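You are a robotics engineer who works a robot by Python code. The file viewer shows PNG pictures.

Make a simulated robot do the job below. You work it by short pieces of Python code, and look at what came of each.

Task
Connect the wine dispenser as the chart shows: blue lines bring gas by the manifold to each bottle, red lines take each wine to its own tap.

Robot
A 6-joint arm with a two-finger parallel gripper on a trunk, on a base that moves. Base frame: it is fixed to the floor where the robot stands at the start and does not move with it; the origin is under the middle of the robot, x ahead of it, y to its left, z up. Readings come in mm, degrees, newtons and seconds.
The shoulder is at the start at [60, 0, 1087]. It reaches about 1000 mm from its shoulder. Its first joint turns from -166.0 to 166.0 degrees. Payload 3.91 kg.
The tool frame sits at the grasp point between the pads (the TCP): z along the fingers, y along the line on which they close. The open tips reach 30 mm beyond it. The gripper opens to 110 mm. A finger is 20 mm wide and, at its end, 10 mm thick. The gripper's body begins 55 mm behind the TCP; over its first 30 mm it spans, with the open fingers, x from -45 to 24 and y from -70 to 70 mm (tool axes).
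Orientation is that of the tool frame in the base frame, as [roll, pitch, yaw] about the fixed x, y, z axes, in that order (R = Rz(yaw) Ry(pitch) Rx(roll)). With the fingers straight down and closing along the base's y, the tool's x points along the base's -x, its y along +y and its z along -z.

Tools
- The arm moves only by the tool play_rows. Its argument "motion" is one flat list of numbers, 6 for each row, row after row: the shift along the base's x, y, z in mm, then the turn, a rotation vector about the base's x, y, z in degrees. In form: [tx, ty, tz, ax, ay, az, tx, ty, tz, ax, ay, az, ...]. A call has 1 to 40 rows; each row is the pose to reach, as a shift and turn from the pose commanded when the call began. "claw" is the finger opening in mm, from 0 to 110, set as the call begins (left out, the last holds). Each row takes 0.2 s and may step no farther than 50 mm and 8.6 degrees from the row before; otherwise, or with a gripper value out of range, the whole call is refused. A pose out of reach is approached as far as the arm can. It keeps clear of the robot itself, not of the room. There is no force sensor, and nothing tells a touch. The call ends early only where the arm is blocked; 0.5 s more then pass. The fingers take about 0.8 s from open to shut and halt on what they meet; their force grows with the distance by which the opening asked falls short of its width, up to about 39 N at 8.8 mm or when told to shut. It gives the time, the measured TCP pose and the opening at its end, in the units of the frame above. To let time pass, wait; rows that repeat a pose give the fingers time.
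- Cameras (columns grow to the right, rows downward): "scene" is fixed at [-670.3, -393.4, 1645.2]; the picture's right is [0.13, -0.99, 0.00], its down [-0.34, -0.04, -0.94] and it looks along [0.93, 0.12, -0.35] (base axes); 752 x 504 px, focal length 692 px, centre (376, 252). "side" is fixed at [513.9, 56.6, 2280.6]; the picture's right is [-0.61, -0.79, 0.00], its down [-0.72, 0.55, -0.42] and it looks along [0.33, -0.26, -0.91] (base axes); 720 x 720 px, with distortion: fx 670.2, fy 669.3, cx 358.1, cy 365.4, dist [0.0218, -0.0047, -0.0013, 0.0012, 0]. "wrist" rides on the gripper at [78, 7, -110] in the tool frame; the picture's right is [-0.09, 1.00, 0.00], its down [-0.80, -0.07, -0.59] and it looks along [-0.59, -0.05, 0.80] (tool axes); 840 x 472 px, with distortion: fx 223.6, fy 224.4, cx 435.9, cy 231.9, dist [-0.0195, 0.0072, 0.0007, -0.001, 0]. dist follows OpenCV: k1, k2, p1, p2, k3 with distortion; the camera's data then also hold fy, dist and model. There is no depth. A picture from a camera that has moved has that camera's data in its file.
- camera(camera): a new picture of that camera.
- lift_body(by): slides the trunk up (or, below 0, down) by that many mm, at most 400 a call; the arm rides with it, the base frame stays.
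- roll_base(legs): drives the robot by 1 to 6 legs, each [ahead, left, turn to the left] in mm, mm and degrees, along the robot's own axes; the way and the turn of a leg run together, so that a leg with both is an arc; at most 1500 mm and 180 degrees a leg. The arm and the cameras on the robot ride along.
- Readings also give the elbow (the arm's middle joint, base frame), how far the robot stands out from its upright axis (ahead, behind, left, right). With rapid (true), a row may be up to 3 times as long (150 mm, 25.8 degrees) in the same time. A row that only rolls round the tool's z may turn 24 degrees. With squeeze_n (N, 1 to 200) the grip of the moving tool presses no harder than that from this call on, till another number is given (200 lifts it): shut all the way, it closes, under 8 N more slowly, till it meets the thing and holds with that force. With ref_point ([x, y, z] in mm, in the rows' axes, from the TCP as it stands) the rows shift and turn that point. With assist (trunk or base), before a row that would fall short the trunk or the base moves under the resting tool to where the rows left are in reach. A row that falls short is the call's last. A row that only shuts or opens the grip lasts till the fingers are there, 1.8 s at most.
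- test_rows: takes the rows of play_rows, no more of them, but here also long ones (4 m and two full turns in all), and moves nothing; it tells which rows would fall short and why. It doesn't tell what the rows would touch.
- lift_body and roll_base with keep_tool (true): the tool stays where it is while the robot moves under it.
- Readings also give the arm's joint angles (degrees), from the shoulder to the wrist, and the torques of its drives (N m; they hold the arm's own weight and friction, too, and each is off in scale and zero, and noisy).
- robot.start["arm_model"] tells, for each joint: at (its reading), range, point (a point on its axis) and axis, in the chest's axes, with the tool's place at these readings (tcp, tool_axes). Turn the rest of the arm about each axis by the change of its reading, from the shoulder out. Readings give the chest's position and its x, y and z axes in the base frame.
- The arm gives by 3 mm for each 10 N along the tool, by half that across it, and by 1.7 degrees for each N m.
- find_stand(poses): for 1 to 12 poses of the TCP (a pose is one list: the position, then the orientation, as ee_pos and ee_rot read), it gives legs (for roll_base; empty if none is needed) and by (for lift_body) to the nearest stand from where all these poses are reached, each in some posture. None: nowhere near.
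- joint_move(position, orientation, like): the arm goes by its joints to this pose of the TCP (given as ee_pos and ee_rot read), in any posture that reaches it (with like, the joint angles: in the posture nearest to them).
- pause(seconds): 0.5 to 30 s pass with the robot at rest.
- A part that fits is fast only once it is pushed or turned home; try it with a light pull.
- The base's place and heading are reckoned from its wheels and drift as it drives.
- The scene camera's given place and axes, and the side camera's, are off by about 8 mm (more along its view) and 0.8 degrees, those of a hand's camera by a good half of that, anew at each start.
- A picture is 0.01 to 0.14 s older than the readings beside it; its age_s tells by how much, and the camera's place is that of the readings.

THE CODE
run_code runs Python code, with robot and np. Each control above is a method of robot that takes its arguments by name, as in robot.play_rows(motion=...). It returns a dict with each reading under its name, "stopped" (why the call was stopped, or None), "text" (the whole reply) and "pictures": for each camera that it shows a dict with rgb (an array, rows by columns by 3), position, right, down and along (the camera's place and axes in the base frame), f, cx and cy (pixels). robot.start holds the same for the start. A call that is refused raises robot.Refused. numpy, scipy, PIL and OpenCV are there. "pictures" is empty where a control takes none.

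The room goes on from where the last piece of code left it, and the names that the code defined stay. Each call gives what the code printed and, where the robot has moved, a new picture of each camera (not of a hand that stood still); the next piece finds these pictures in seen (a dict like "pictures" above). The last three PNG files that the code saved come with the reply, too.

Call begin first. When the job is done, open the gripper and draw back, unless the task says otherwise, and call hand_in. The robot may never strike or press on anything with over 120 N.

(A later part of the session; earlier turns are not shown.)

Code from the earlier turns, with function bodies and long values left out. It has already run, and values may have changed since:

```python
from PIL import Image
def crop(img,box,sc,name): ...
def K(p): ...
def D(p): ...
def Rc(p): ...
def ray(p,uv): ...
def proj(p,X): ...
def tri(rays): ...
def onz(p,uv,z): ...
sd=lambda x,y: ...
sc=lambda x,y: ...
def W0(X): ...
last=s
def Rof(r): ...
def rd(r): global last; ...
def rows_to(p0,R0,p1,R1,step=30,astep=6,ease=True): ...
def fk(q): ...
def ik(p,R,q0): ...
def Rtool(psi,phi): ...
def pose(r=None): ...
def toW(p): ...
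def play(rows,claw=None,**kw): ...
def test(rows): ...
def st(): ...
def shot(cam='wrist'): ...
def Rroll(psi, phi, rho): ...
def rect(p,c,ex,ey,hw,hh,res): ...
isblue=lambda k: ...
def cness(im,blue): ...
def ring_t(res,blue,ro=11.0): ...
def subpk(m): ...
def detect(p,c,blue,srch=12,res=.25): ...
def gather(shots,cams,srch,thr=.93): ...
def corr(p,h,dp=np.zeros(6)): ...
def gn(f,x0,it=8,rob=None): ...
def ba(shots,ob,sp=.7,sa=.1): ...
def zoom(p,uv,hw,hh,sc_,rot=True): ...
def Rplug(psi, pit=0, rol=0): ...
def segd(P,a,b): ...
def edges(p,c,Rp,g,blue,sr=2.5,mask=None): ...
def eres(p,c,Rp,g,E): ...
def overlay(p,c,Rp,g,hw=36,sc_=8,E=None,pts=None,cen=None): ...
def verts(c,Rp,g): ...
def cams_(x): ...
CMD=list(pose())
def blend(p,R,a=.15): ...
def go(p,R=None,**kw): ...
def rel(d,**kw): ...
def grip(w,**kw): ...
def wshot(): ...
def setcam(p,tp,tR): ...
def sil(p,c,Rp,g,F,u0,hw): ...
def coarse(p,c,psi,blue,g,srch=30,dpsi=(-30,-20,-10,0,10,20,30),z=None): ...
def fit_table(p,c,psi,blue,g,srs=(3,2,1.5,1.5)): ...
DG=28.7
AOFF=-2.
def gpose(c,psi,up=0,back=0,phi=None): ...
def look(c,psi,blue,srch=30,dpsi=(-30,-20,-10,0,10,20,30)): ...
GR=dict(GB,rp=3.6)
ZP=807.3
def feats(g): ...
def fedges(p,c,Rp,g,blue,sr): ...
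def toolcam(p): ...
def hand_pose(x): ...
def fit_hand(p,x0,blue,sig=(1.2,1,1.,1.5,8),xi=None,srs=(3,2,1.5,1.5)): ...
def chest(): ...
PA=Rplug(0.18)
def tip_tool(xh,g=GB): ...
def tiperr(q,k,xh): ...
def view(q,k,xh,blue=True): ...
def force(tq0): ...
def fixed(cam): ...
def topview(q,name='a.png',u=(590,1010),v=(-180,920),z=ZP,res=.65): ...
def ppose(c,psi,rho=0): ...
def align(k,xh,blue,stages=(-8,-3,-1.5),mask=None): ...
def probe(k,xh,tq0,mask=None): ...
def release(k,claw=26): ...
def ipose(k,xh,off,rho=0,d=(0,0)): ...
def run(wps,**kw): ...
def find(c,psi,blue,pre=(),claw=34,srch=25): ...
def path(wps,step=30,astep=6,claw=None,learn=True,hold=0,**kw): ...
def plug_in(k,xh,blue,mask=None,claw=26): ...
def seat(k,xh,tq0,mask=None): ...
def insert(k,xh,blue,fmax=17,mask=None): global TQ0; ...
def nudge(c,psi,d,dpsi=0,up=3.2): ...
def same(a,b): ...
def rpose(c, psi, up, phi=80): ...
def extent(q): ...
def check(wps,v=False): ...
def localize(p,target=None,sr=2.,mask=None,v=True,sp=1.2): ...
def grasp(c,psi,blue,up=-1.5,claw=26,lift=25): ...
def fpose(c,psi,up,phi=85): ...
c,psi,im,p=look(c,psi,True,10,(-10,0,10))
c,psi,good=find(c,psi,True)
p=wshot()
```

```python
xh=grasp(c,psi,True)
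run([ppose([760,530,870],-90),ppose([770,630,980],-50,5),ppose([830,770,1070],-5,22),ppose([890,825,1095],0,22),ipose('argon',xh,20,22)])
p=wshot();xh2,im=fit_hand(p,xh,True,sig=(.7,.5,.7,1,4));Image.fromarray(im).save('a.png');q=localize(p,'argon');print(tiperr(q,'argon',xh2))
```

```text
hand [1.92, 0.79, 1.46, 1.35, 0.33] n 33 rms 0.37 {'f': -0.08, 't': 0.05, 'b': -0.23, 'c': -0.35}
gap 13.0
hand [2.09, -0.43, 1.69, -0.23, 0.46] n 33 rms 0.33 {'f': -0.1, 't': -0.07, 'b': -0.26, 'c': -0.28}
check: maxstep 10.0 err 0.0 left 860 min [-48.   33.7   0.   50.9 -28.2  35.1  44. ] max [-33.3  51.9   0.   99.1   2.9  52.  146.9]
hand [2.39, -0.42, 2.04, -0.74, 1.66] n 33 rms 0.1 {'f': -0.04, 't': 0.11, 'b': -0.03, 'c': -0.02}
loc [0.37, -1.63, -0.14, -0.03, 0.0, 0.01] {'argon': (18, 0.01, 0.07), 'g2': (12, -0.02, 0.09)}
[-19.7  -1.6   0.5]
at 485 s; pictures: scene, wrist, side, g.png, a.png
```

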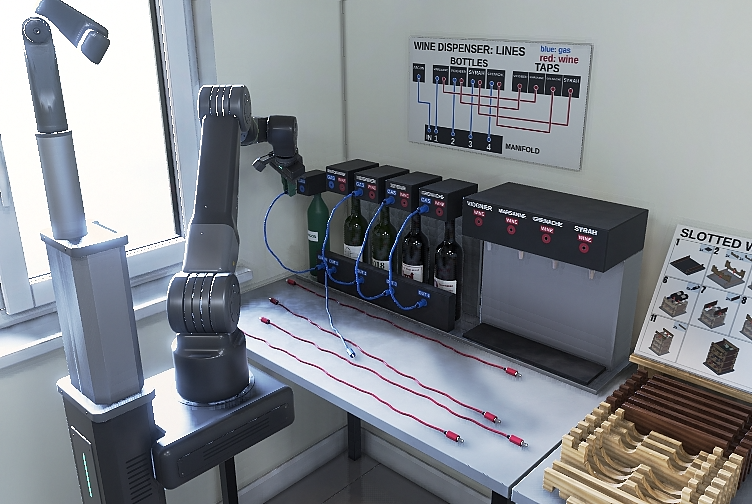

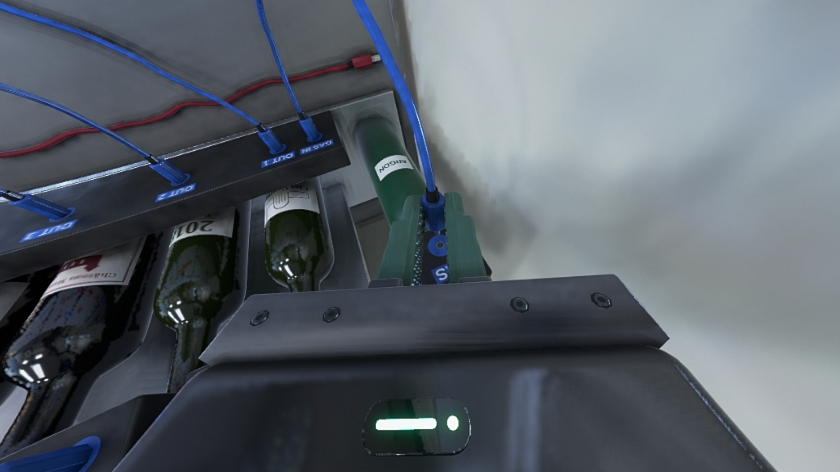

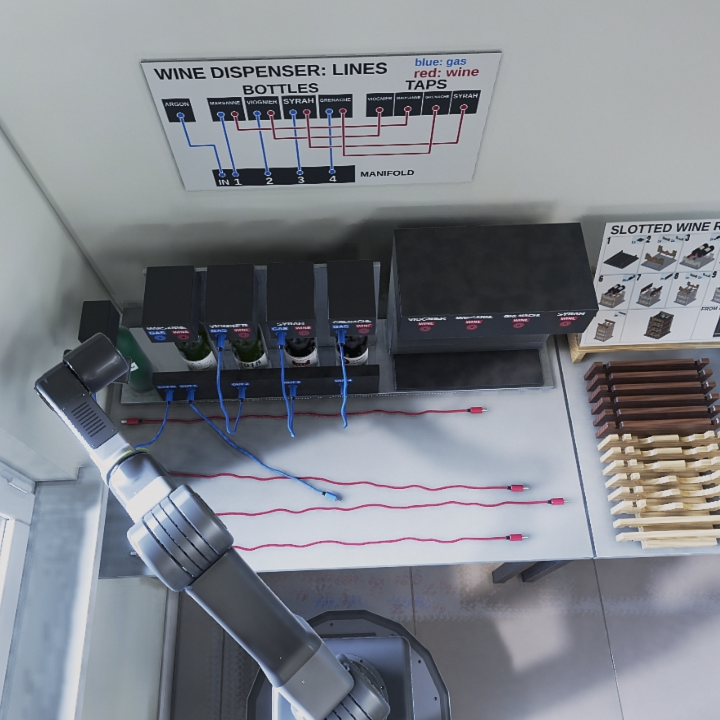

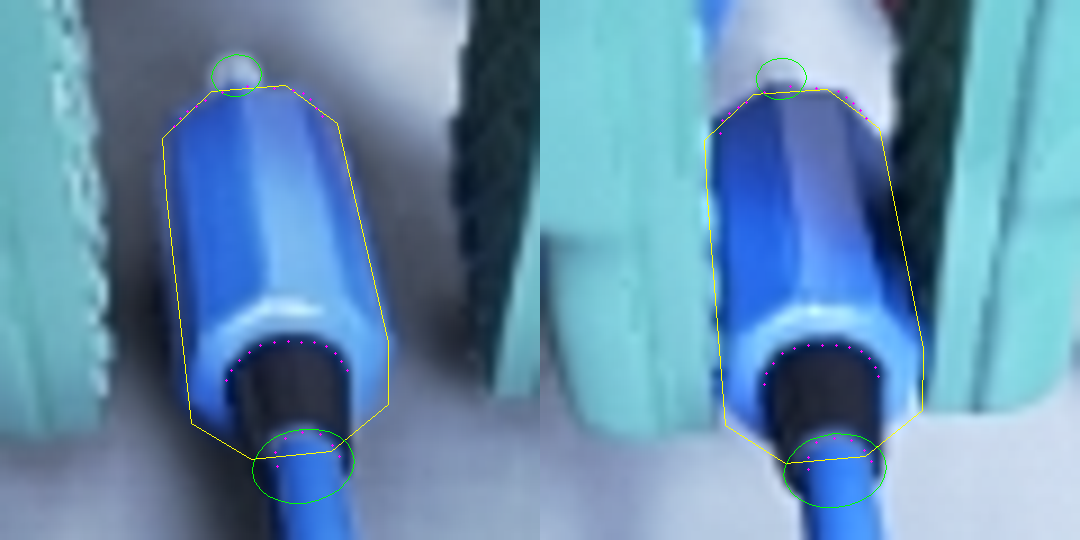

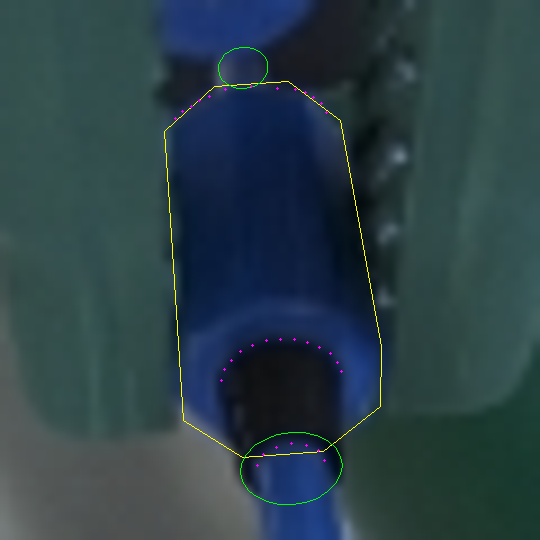

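```python
xh=.35*xh+.65*xh2
e=align('argon',xh,True)
p=wshot();print(tiperr(p,'argon',xh))
ok=insert('argon',xh,True,fmax=14);print(ok)
p=wshot();print(tiperr(p,'argon',xh))
if ok: release('argon')
```

```text
loc [0.44, -1.6, -0.12, -0.04, -0.01, 0.01] {'argon': (18, 0.0, 0.07), 'g2': (12, -0.02, 0.08)}
e [-19.7  -1.5   0.3]
e [-7.6 -0.3 -0.1]
e [-3.1 -0.3 -0.4]
loc [-0.56, -1.18, 0.13, -0.01, -0.01, -0.05] {'argon': (9, 0.0, 0.06), 'g2': (10, -0.03, 0.12)}
e [-1.9 -0.5  0.3]
e [-1.5 -0.1  0. ]
[-2.1  1.2  0.2]
depth,force [(1.1, 0.1), (3.2, 1.2), (4.4, 2.9), (7.0, 2.4), (8.0, 4.5), (9.2, 8.0), (12.3, 6.9), (13.7, 8.3), (13.7, 12.5), (14.0, 15.8)] e [14.   0.4 -1. ] F [15.8  3.   7.5]
pull [13.4  0.6 -0.6] [-3.2  1.7  6.5]
reseat [13.8  0.4 -0.8] [16.6  3.1  6.2]
True
[13.6  0.5 -1.3]
at 507 s; pictures: scene, wrist, side, al.png, in.png
```

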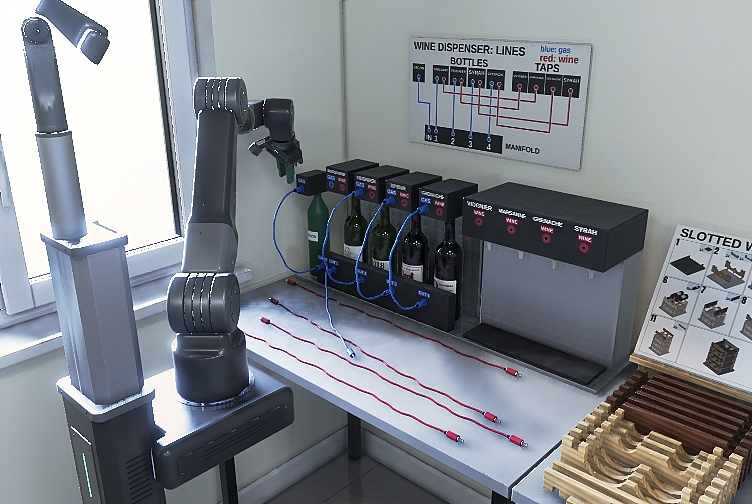

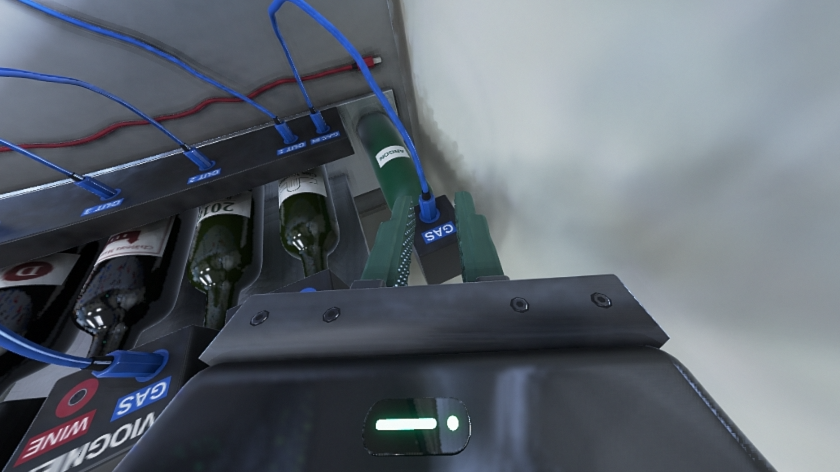

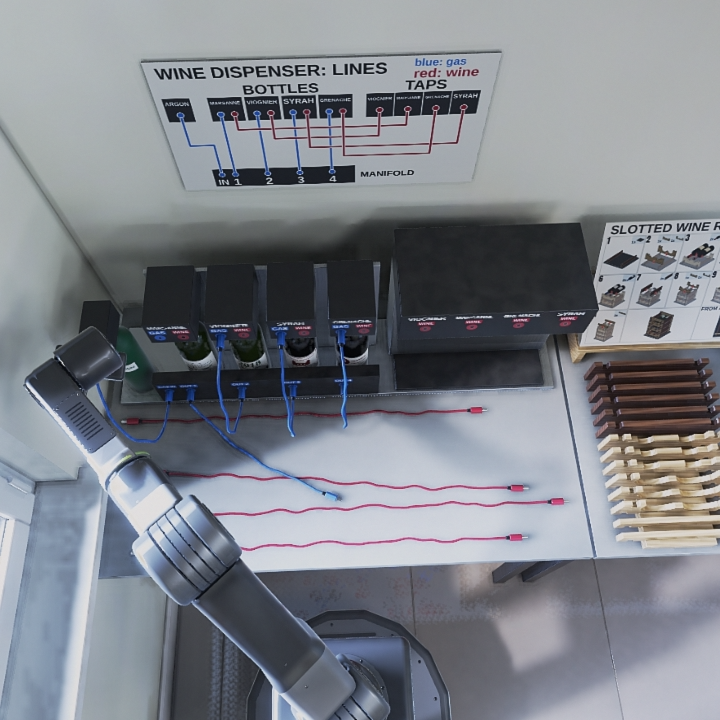

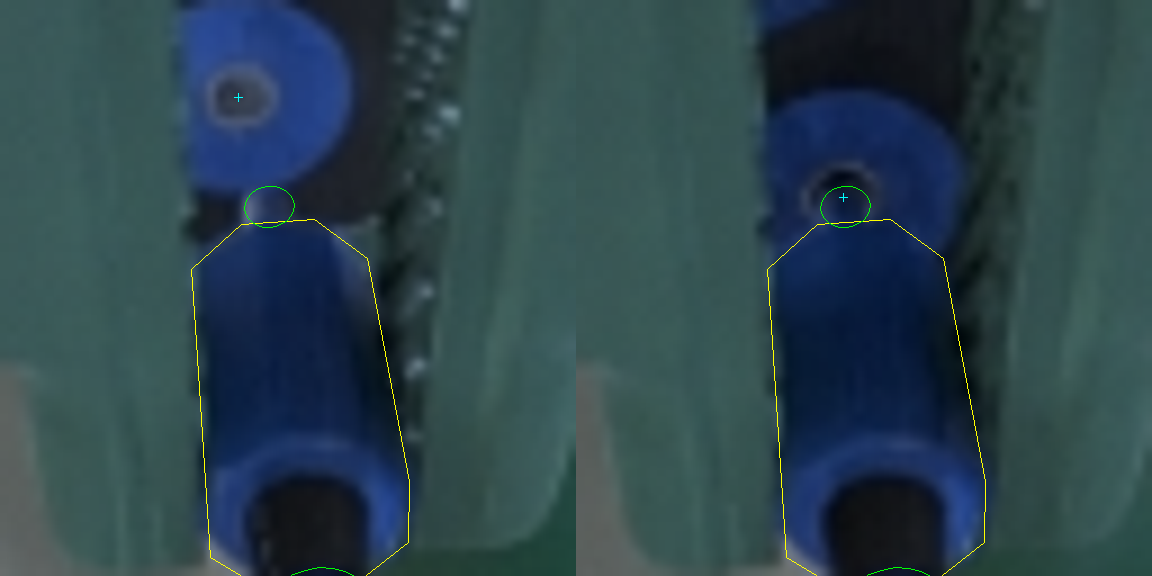

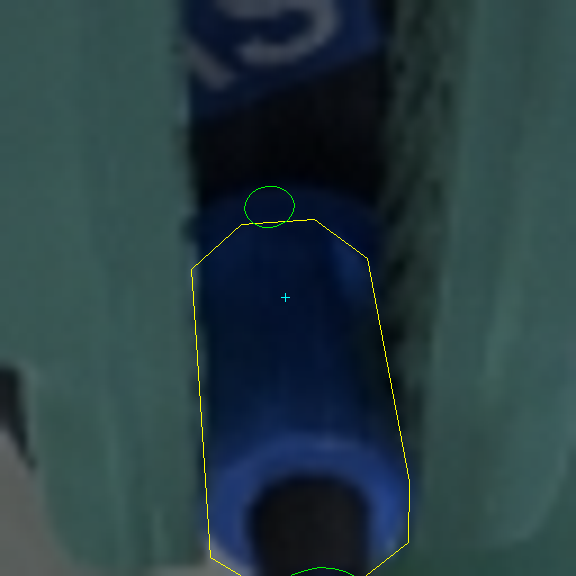

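```python
c,psi,good=find([752,392],-113,True,[([800,700,1170],Rroll(0,75,10)),([740,480,1020],Rtool(-80,78))])
p=wshot();topview(p,'a.png',(700,820),(320,480),res=.2)
```

```text
check: maxstep 6.1 err 0.0 left 838 min [-43.6  24.9   0.   55.6 -20.6  44.8  44.6] max [-20.8  50.2   0.  103.9   1.7  59.  150.2]
plug [751.4 393.8 807.3] -114.6 score 0.75 n 71 rms 0.15 meas-cmd [-1.8 -1.7 -0.6]
plug [750.2 393.7 807.3] -114.7 score 0.68 n 79 rms 0.18 meas-cmd [-1.7  0.3  0.5]
at 516 s; pictures: scene, wrist, side, f.png, a.png
```

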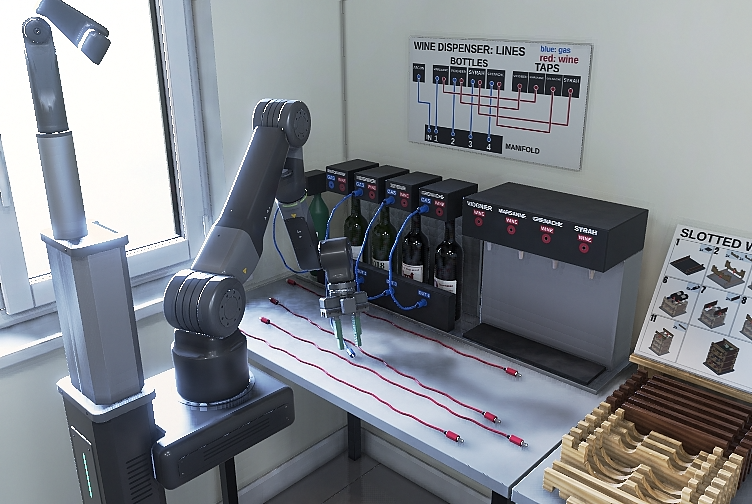

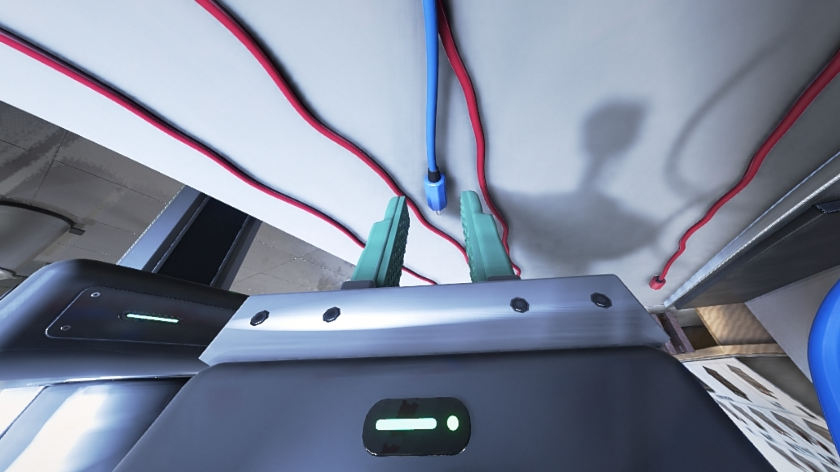

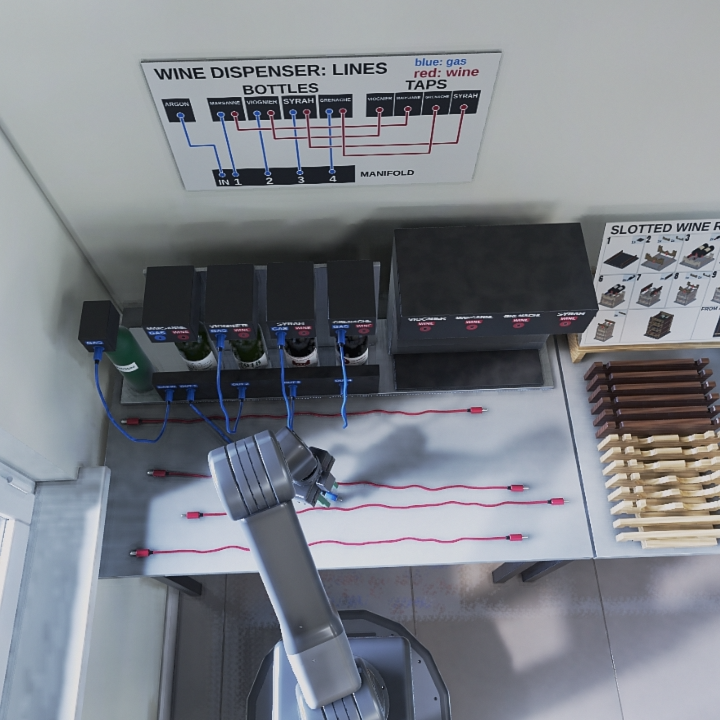

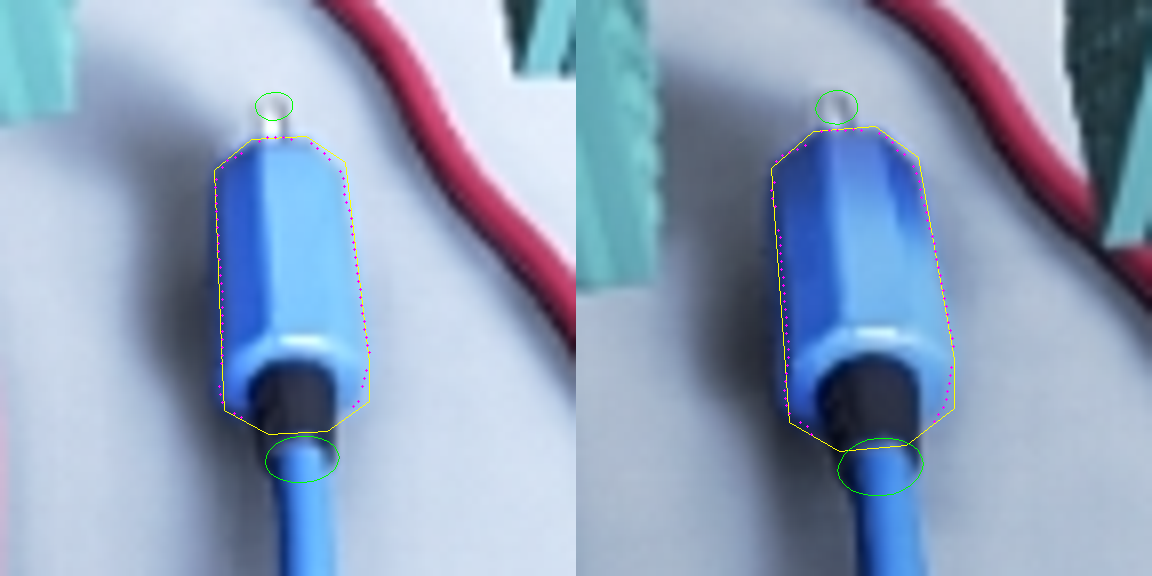

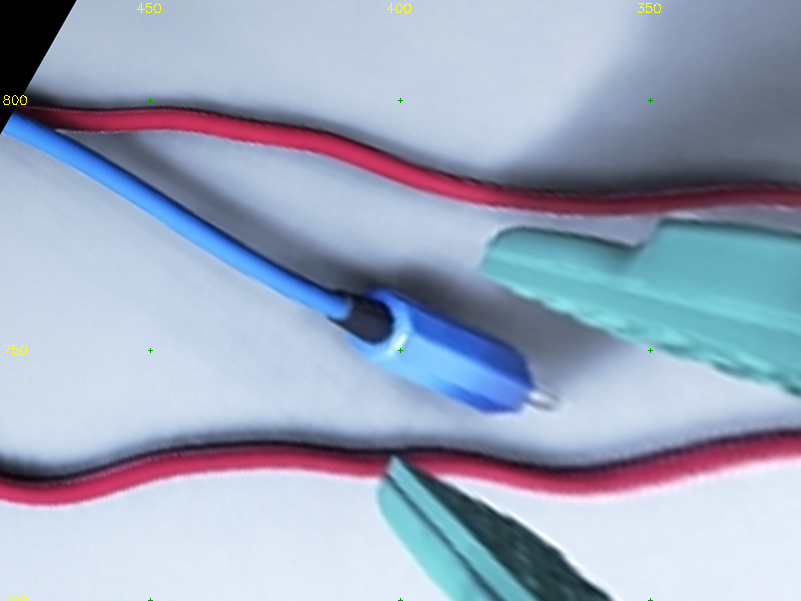

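```python
def align(k,xh,blue,stages=(-8,-3,-1.5),mask=None,dz=-.35):
    ims=[];b=np.array([0,-.2,dz])
    p=wshot();q=localize(p,k,mask=mask,v=False);e=tiperr(q,k,xh)-b;log=[e];ims.append(view(q,k,xh,blue))
    for tgt in stages:
        rel(PA@((np.array([tgt,0,0])-e)*[1,.8,.8]),step=6,learn=False);p=wshot();q=localize(p,k,v=tgt==stages[-1],mask=mask);e=tiperr(q,k,xh)-b;log.append(e)
    for _ in range(3):
        if np.hypot(*e[1:])<.55: break
        rel(PA@((np.array([stages[-1],0,0])-e)*[.5,.7,.7]),step=6,learn=False);p=wshot();q=localize(p,k,v=False,mask=mask);e=tiperr(q,k,xh)-b;log.append(e)
    print('align',*log)
    ims.append(view(q,k,xh,blue));Image.fromarray(np.hstack(ims)).save('al.png');return e
xh=grasp(c,psi,True,claw=22)
run([ppose([755,450,870],-100),ppose([765,570,990],-55),ppose([810,685,1105],-10),ppose([880,702,1130],0),ipose('g1',xh,20)])
p=wshot();xh2,im=fit_hand(p,xh,True,sig=(.7,.5,.7,1,4));Image.fromarray(im).save('a.png')
if same(xh,xh2):
    xh=(xh+xh2)/2;plug_in('g1',xh,True)
```

```text
hand [0.86, 0.58, 1.13, 0.67, -0.17] n 33 rms 0.36 {'f': -0.04, 't': -0.06, 'b': -0.16, 'c': -0.07}
gap 0.0
hand [0.93, -0.33, 1.65, -0.38, -7.98] n 6 rms 0.23 {'f': 9.0, 't': 9.0, 'b': 9.0, 'c': -0.06}
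check: maxstep 6.5 err 0.0 left 810 min [-47.5  30.3   0.   63.2 -25.4  42.7  47.7] max [-22.8  51.    0.  102.3 -15.1  62.4 150.6]
Traceback (most recent call last):
  File "code52", line 14, in <module>
    p=wshot();xh2,im=fit_hand(p,xh,True,sig=(.7,.5,.7,1,4));Image.fromarray(im).save('a.png')
                     ~~~~~~~~^^^^^^^^^^^^^^^^^^^^^^^^^^^^^^
  File "code19", line 32, in fit_hand
    x,r_,cov=gn(f,x,4,len(E))
             ~~^^^^^^^^^^^^^^
  File "code11", line 5, in gn
    r0=f(x);J=np.array([(f(x+1e-4*e)-r0)/1e-4 for e in np.eye(len(x))]).T
  File "code19", line 30, in f
    c,Rp=hand_pose(x);uv=proj(pt,c+np.array([e[0] for e in E])@Rp.T)
                                   ~~~~~~~~~~~~~~~~~~~~~~~~~~~^~~~~
ValueError: matmul: Input operand 1 has a mismatch in its core dimension 0, with gufunc signature (n?,k),(k,m?)->(n?,m?) (size 3 is different from 0)
at 527 s; pictures: scene, wrist, side, g.png
```

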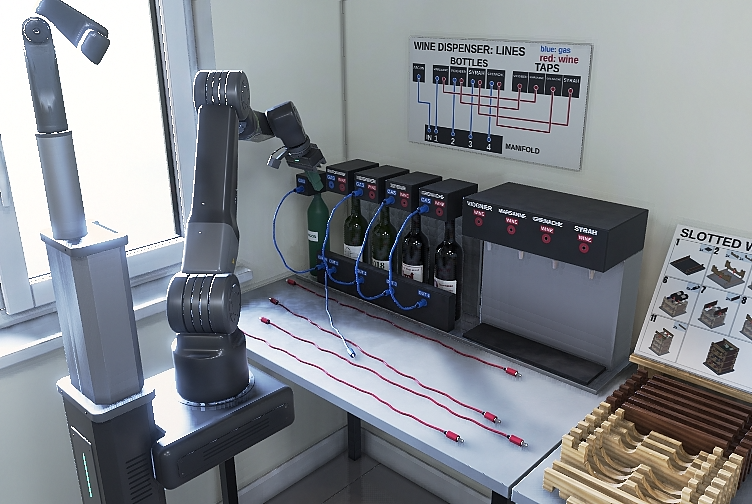

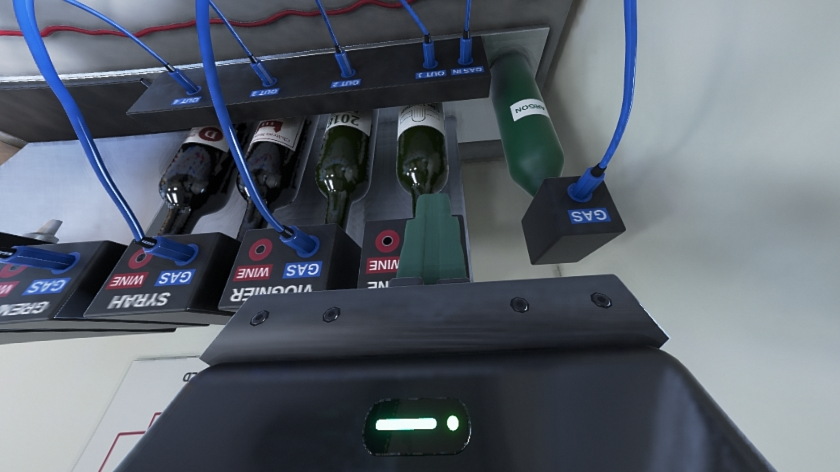

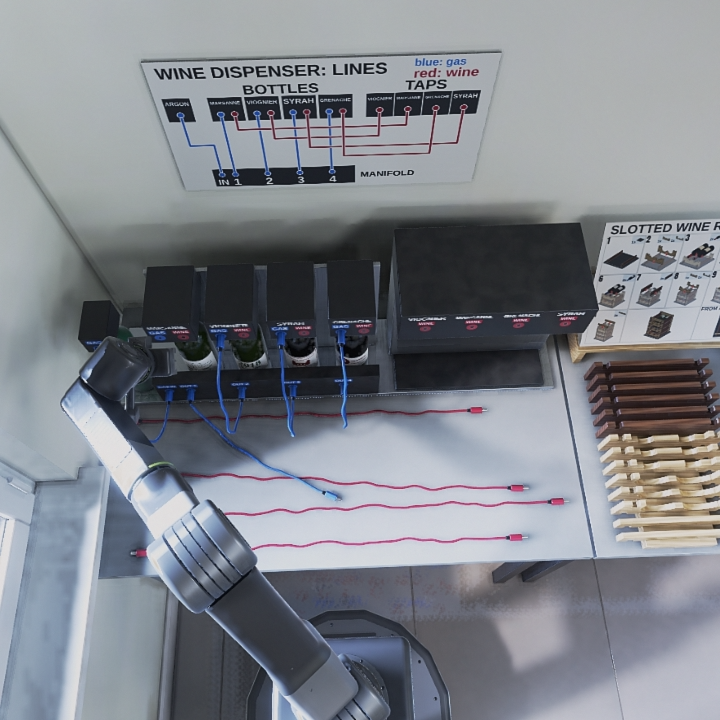

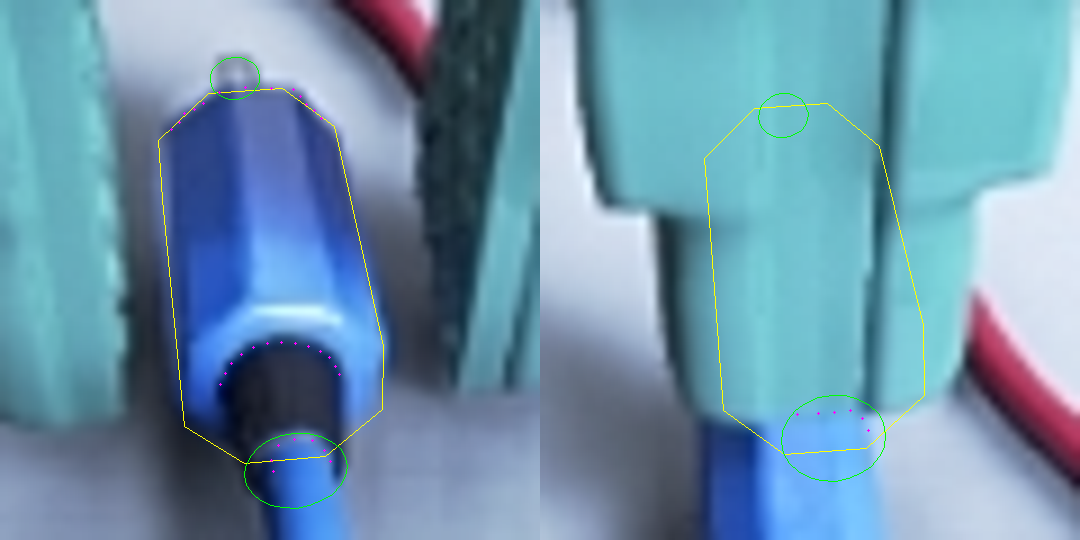

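```python
def grasp(c,psi,blue,up=-2.0,claw=26,lift=25):
    go(*gpose(c,psi,up=3),step=8,claw=claw);go(*gpose(c,psi,up=up),step=8,learn=False)
    p0=wshot();dz=.5*(p0['mp']-CMD[0])[2];x0,i0=fit_hand(p0,[-AOFF,0,-up-dz+(ZP-807.3),0,0],blue,sig=(2,2,.3,4,3))
    grip(0,squeeze_n=13);g1=last['finger_gap'];grip(0,squeeze_n=200);g2=last['finger_gap'];pm=wshot()
    rel([0,0,lift],step=10);p1=wshot();print('gap',g1,g2,last['finger_gap'],'dz',round(dz*2,1))
    if not 11<last['finger_gap']<15.5:
        Image.fromarray(np.hstack([i0]+[np.array(zoom(p,(434,210),30,30,9)) for p in(pm,p1)])).save('g.png');raise RuntimeError('bad grip')
    x1,i1=fit_hand(p1,[x0[0],-.3,x0[2]+.2,-.4,x0[4]],blue,sig=(.5,.6,1.,1.,8))
    Image.fromarray(np.hstack([i0,i1])).save('g.png');return x1
c,psi,good=find([751,393],-113,True,[([880,700,1180],Rtool(0,70)),([790,660,1160],Rtool(0,75)),([740,480,1020],Rtool(-80,78))])
p=wshot();topview(p,'a.png',(700,820),(320,480),res=.2)
```

```text
check: maxstep 5.8 err 0.0 left 810 min [-43.9  25.1   0.   63.2 -20.6  44.8  45.5] max [-21.   50.    0.  104.  -11.6  66.1 150.4]
plug [751.1 393.2 807.3] -116.3 score 0.74 n 69 rms 0.13 meas-cmd [-0.7 -1.4  1.9]
plug [751.5 393.3 807.3] -116.1 score 0.71 n 79 rms 0.15 meas-cmd [-0.7 -1.1  2.2]
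at 536 s; pictures: scene, wrist, side, f.png, a.png
```

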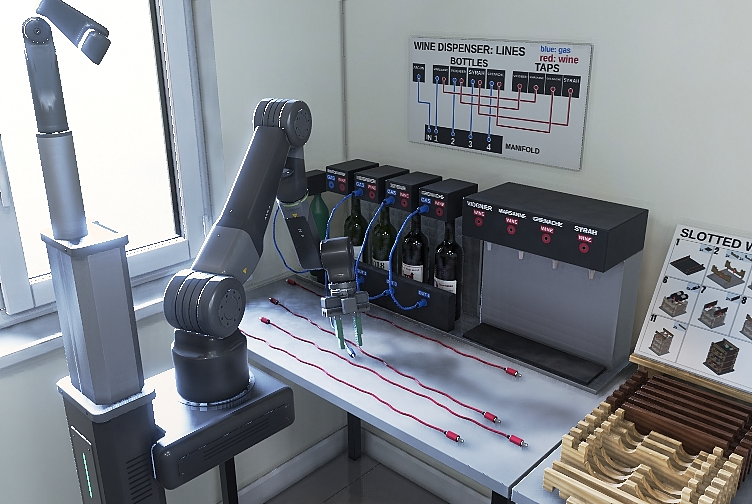

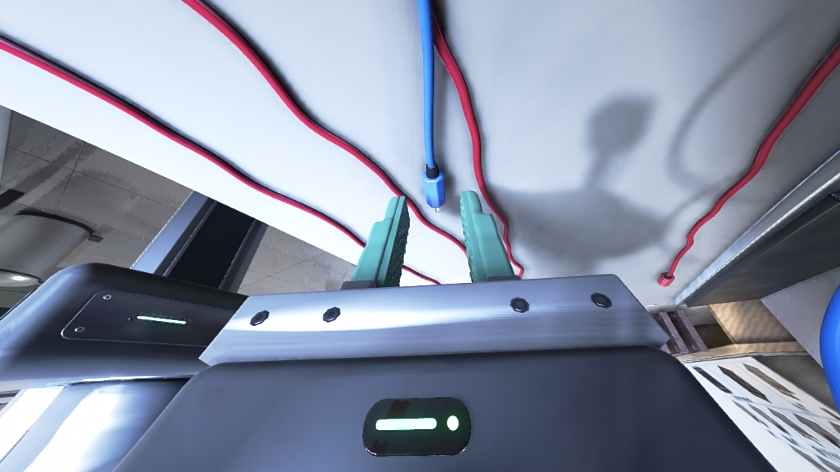

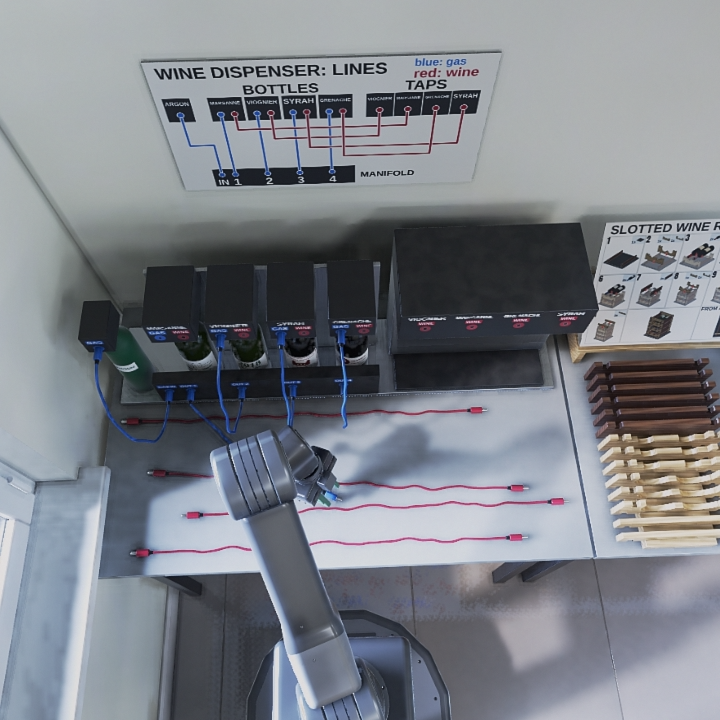

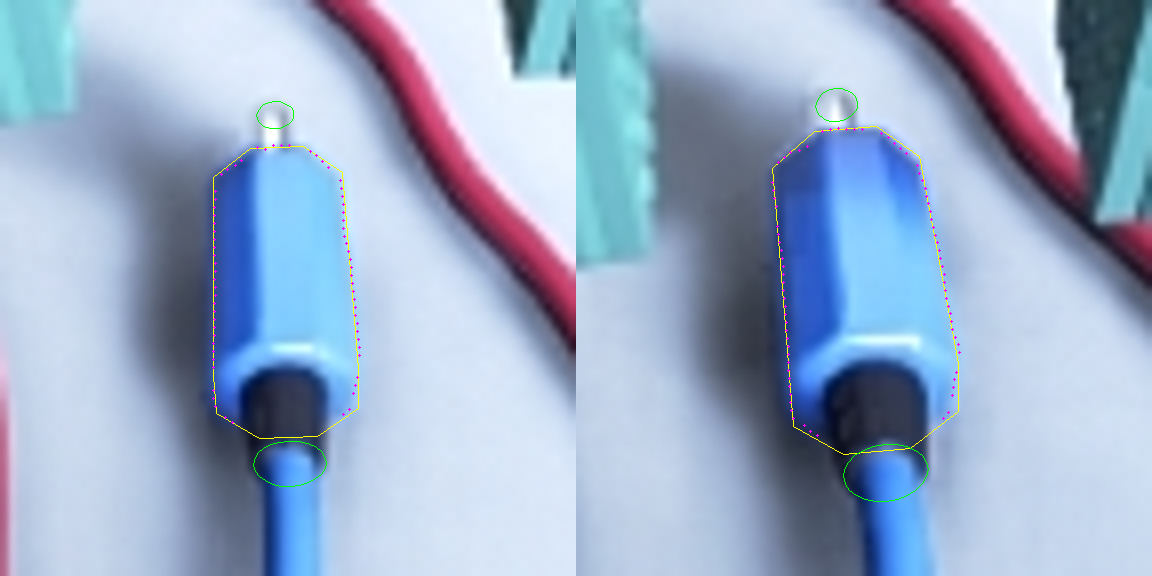

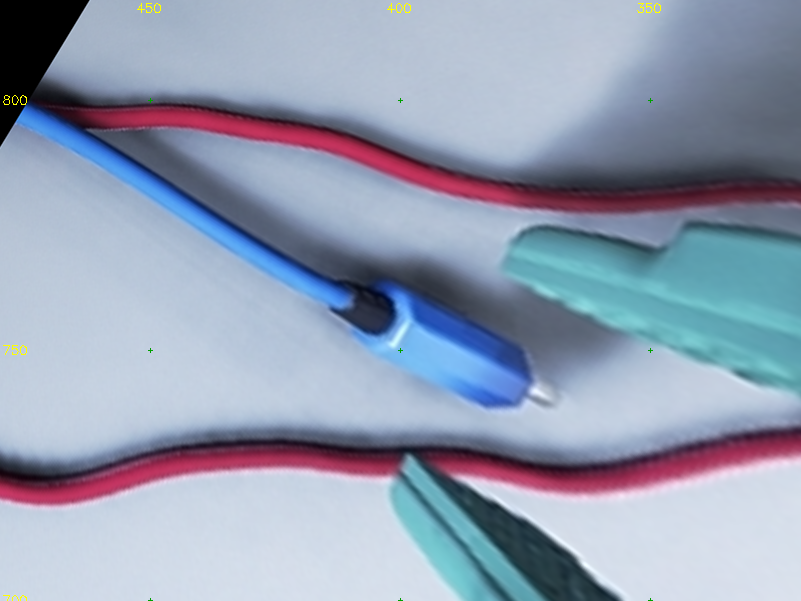

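```python
def grasp(c,psi,blue,claw=26,lift=25):
    go(*gpose(c,psi,up=3),step=8,claw=claw);go(*gpose(c,psi,up=0),step=8,learn=False);tq0=np.array(rd(robot.pause(seconds=.5))['joint torques']);log=[]
    for up in np.arange(-1.5,-7.1,-1):
        go(*gpose(c,psi,up=up),learn=False);rd(robot.pause(seconds=.5));F=force(tq0);log.append((float(up),round(float(F[2]),1)))
        if F[2]<-3: break
    upt=up-F[2]*.25 if F[2]<-3 else -3;print('touch',log,round(upt,1))
    go(*gpose(c,psi,up=upt+.5),learn=False)
    p0=wshot();dz=(p0['mp']-CMD[0])[2];x0,i0=fit_hand(p0,[-AOFF,0,2.2+(ZP-807.3),0,0],blue,sig=(2,2,.3,4,3))
    grip(0,squeeze_n=13);g1=last['finger_gap'];grip(0,squeeze_n=200);g2=last['finger_gap'];pm=wshot()
    rel([0,0,lift],step=10);p1=wshot();print('gap',g1,g2,last['finger_gap'],'dz',round(dz,1))
    if not 11<last['finger_gap']<15.5:
        Image.fromarray(np.hstack([i0]+[np.array(zoom(p,(434,210),30,30,9)) for p in(pm,p1)])).save('g.png');raise RuntimeError('bad grip')
    x1,i1=fit_hand(p1,[x0[0],-.3,x0[2]+.2,-.4,x0[4]],blue,sig=(.5,.6,1.,1.,8))
    Image.fromarray(np.hstack([i0,i1])).save('g.png');return x1
xh=grasp(c,psi,True,claw=22)
```

```text
touch [(-1.5, -0.8), (-2.5, 0.0), (-3.5, -1.9), (-4.5, -5.2)] -3.2
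hand [1.43, 1.21, 2.13, 0.27, -0.24] n 33 rms 0.34 {'f': -0.03, 't': -0.03, 'b': -0.14, 'c': -0.05}
gap 13.6 12.6 12.6 dz 0.4
hand [1.52, -0.5, 2.09, -0.28, 0.27] n 32 rms 0.38 {'f': -0.06, 't': -0.01, 'b': -0.22, 'c': -0.2}
at 547 s; pictures: scene, wrist, side, g.png
```

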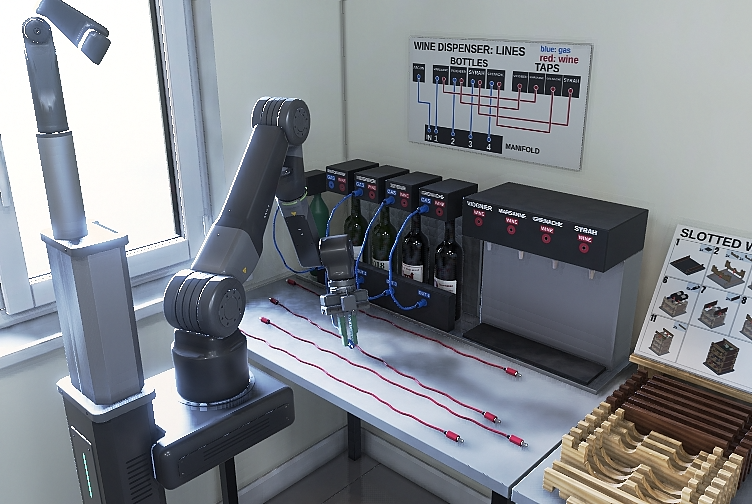

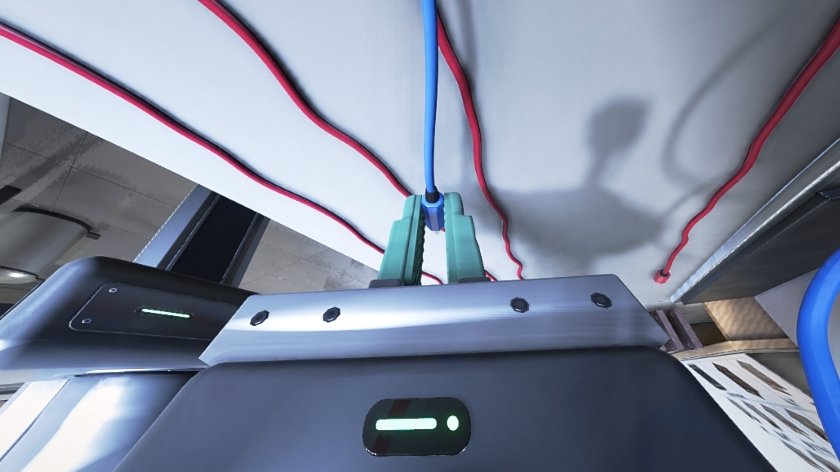

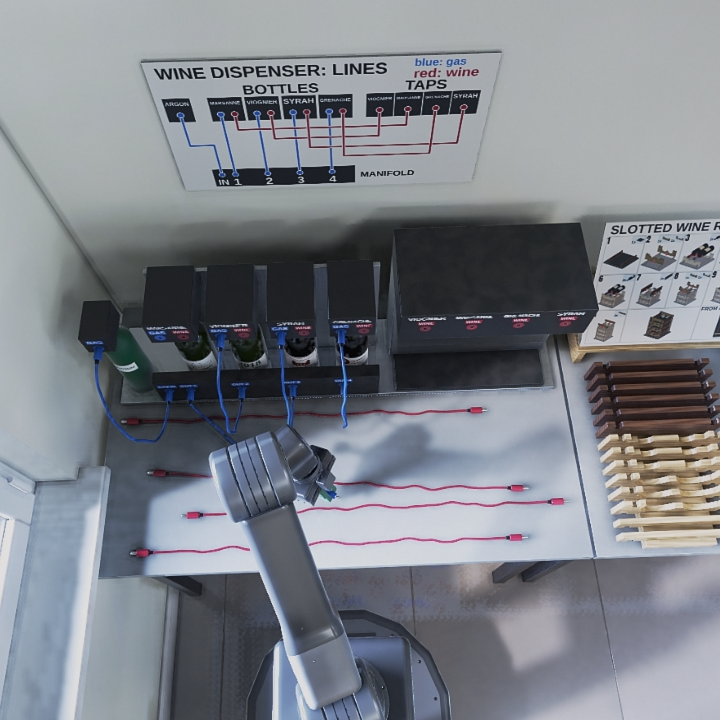

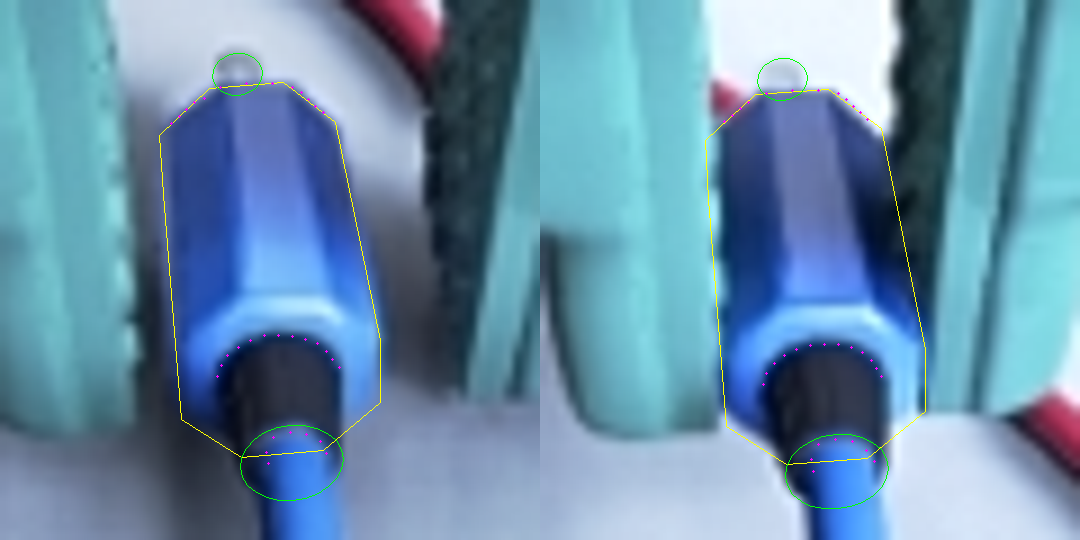

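```python
def carry_plug(wps,k,xh,blue,rho=0,auto=True):
    run(wps+[ipose(k,xh,20,rho)]);print('gap',last['finger_gap'])
    if last['finger_gap']<11: raise RuntimeError('lost')
    p=wshot();xh2,im=fit_hand(p,xh,blue,sig=(.7,.5,.7,1,4));Image.fromarray(im).save('a.png')
    if auto and same(xh,xh2):
        xh=(xh+xh2)/2;return xh,plug_in(k,xh,blue)
    return xh2,False
xh,ok=carry_plug([ppose([755,450,870],-100),ppose([765,570,990],-55),ppose([810,685,1105],-10),ppose([880,702,1130],0)],'g1',xh,True)
```

```text
check: maxstep 6.5 err 0.0 left 814 min [-47.5  30.3   0.   55.  -25.4  42.9  41.6] max [-22.6  51.3   0.  102.2 -13.2  66.8 151.1]
gap 12.6
hand [1.77, -0.44, 2.18, -0.21, -0.1] n 31 rms 0.22 {'f': -0.07, 't': -0.05, 'b': -0.15, 'c': -0.3}
loc [0.08, -0.26, -0.37, -0.03, -0.03, -0.01] {'argon': (15, 0.0, 0.12), 'g1': (8, 0.02, 0.07), 'g2': (18, -0.01, 0.12), 'g3': (16, -0.09, 0.21), 'w1': (19, 0.0, 0.07), 'w2': (36, 0.01, 0.1), 'w3': (22, -0.04, 0.12)}
align [-19.3   1.   -2.1] [-8.6 -1.1  0.1] [-2.7  0.2  0.8] [-1.5 -0.   0.6] [-1.6 -0.   0.6] [-1.9 -0.3 -0.6] [-1.4  0.2  0.3]
depth,force [(1.1, -0.0), (3.0, 1.7), (4.4, 3.5), (6.8, 3.3), (7.6, 5.7), (8.5, 8.6), (11.4, 7.4), (13.0, 9.2), (13.0, 14.0), (13.1, 18.4)] e [13.1 -0.3 -0.8] F [18.4  2.   2.9]
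pull [13.1 -0.3 -0.6] [-1.9  0.2  3.9]
reseat [13.  -0.3 -0.8] [17.7  0.6  5.6]
g1 True
at 576 s; pictures: scene, wrist, side, a.png, al.png, in.png
```

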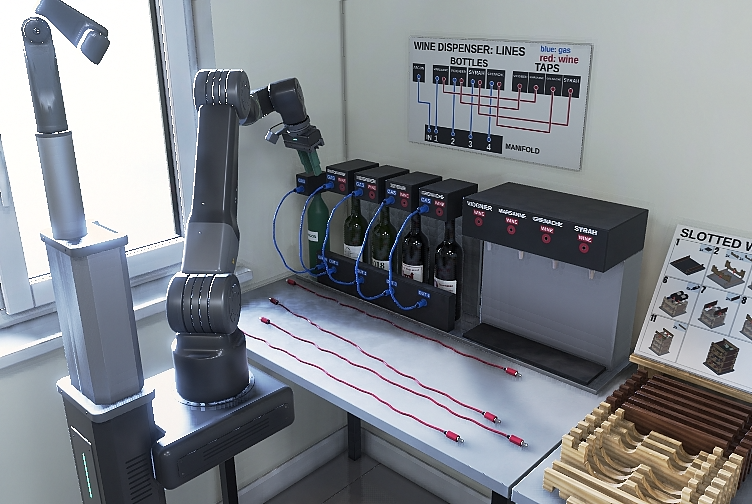

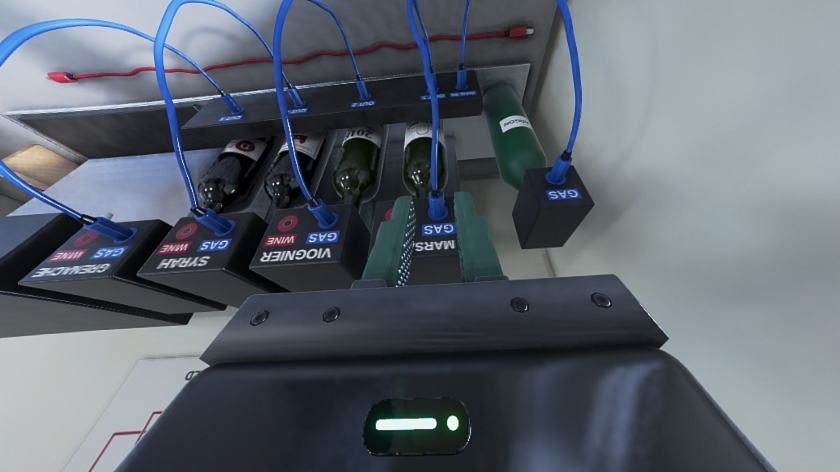

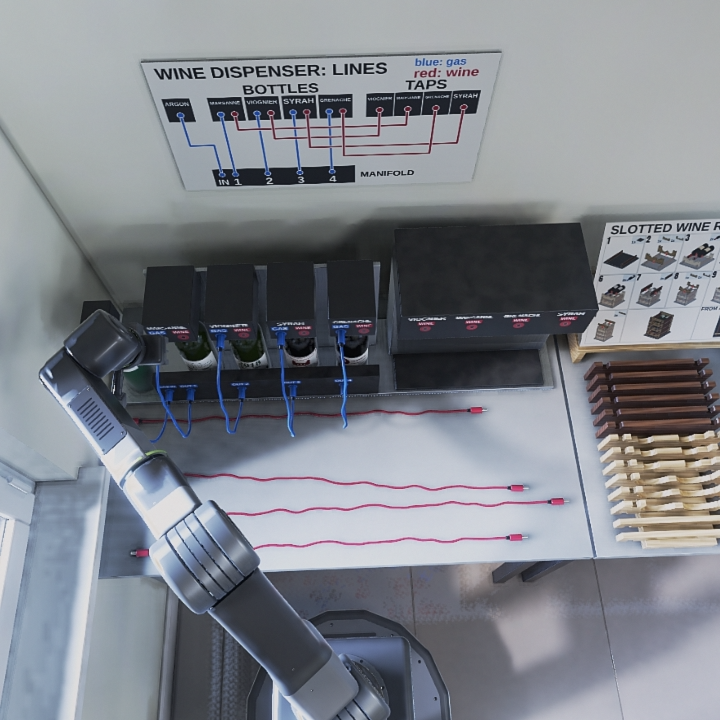

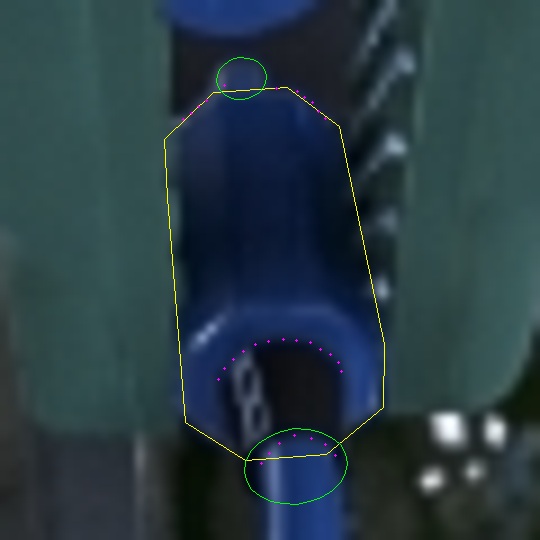

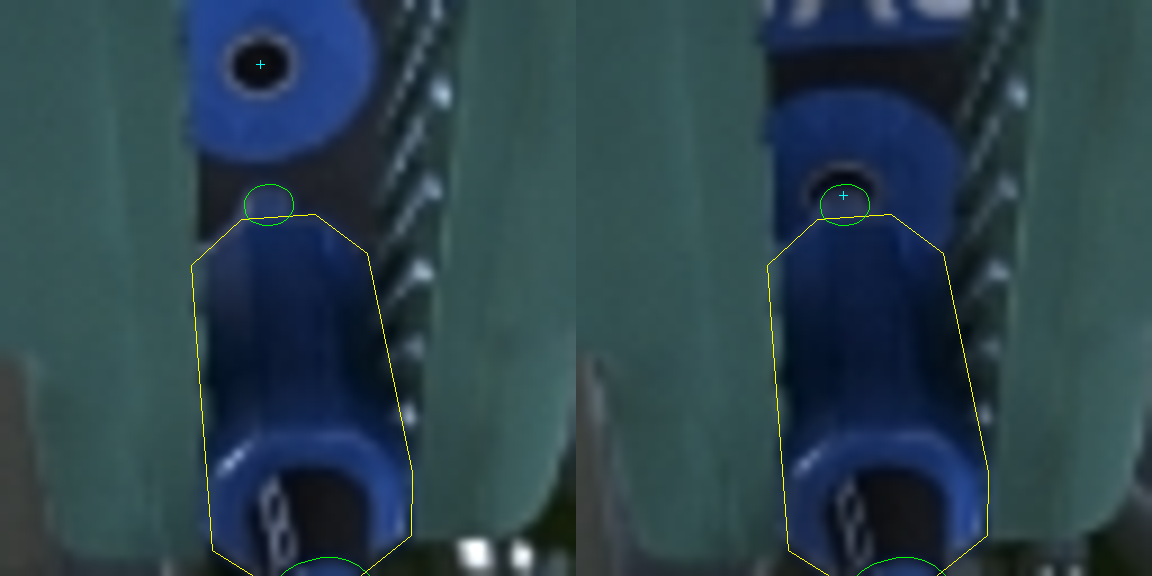

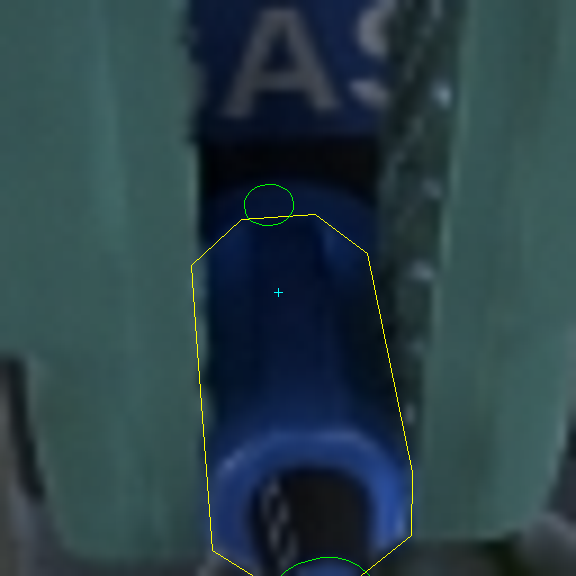

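```python
run([([790,690,1180],Rtool(0,75)),([730,690,1000],Rtool(0,85)),(np.array([722,695,ZP])-Rtool(0,88)[:,2]*60,Rtool(0,88))],claw=70)
pa=wshot()
run([([730,400,950],Rtool(0,88)),([750,0,920],Rtool(0,88)),(np.array([755,-19,ZP])-Rtool(0,88)[:,2]*60,Rtool(0,88))])
pb=wshot()
run([(np.array([755,-19,ZP])-Rtool(-90,70)[:,2]*60,Rtool(-90,70))]);pc=wshot()
ims=[]
for p,c,psi in ((pa,[722,695,ZP],90),(pb,[755,-19,ZP],-90),(pc,[755,-19,ZP],-90)):
    c1,psi1,E,e=fit_table(p,np.array(c,float),psi,False,GR,(4,3,2,2));print(c1,psi1,e);ims.append(overlay(p,c1,Rplug(psi1),GR,E=E,hw=42,sc_=7))
Image.fromarray(np.hstack(ims)).save('a.png')
```

```text
check: maxstep 4.9 err 0.0 left 811 min [-48.9  27.4   0.   57.  -12.7  34.9  42.6] max [-40.6  51.9   0.   92.2  -2.7  71.5  51.6]
check: maxstep 4.6 err 0.0 left 775 min [-46.6  33.5   0.   76.4  -2.7  31.5 -39.2] max [ 37.7  57.5   0.  109.6   1.8  48.3  48.5]
check: maxstep 10.1 err 0.0 left 298 min [ 30.6  54.9   0.   78.2 -41.8  24.4 -32.8] max [37.2 56.7  0.  93.4  1.2 42.  96.1]
[722.5 694.9 807.3] 89.02347854793724 0.23448603321358513
[754.9 -19.5 807.3] -93.47016586453343 0.36429582724998116
[755.5 -19.6 807.3] -93.64444616176557 0.12830961753092884
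at 592 s; pictures: scene, wrist, side, a.png
```

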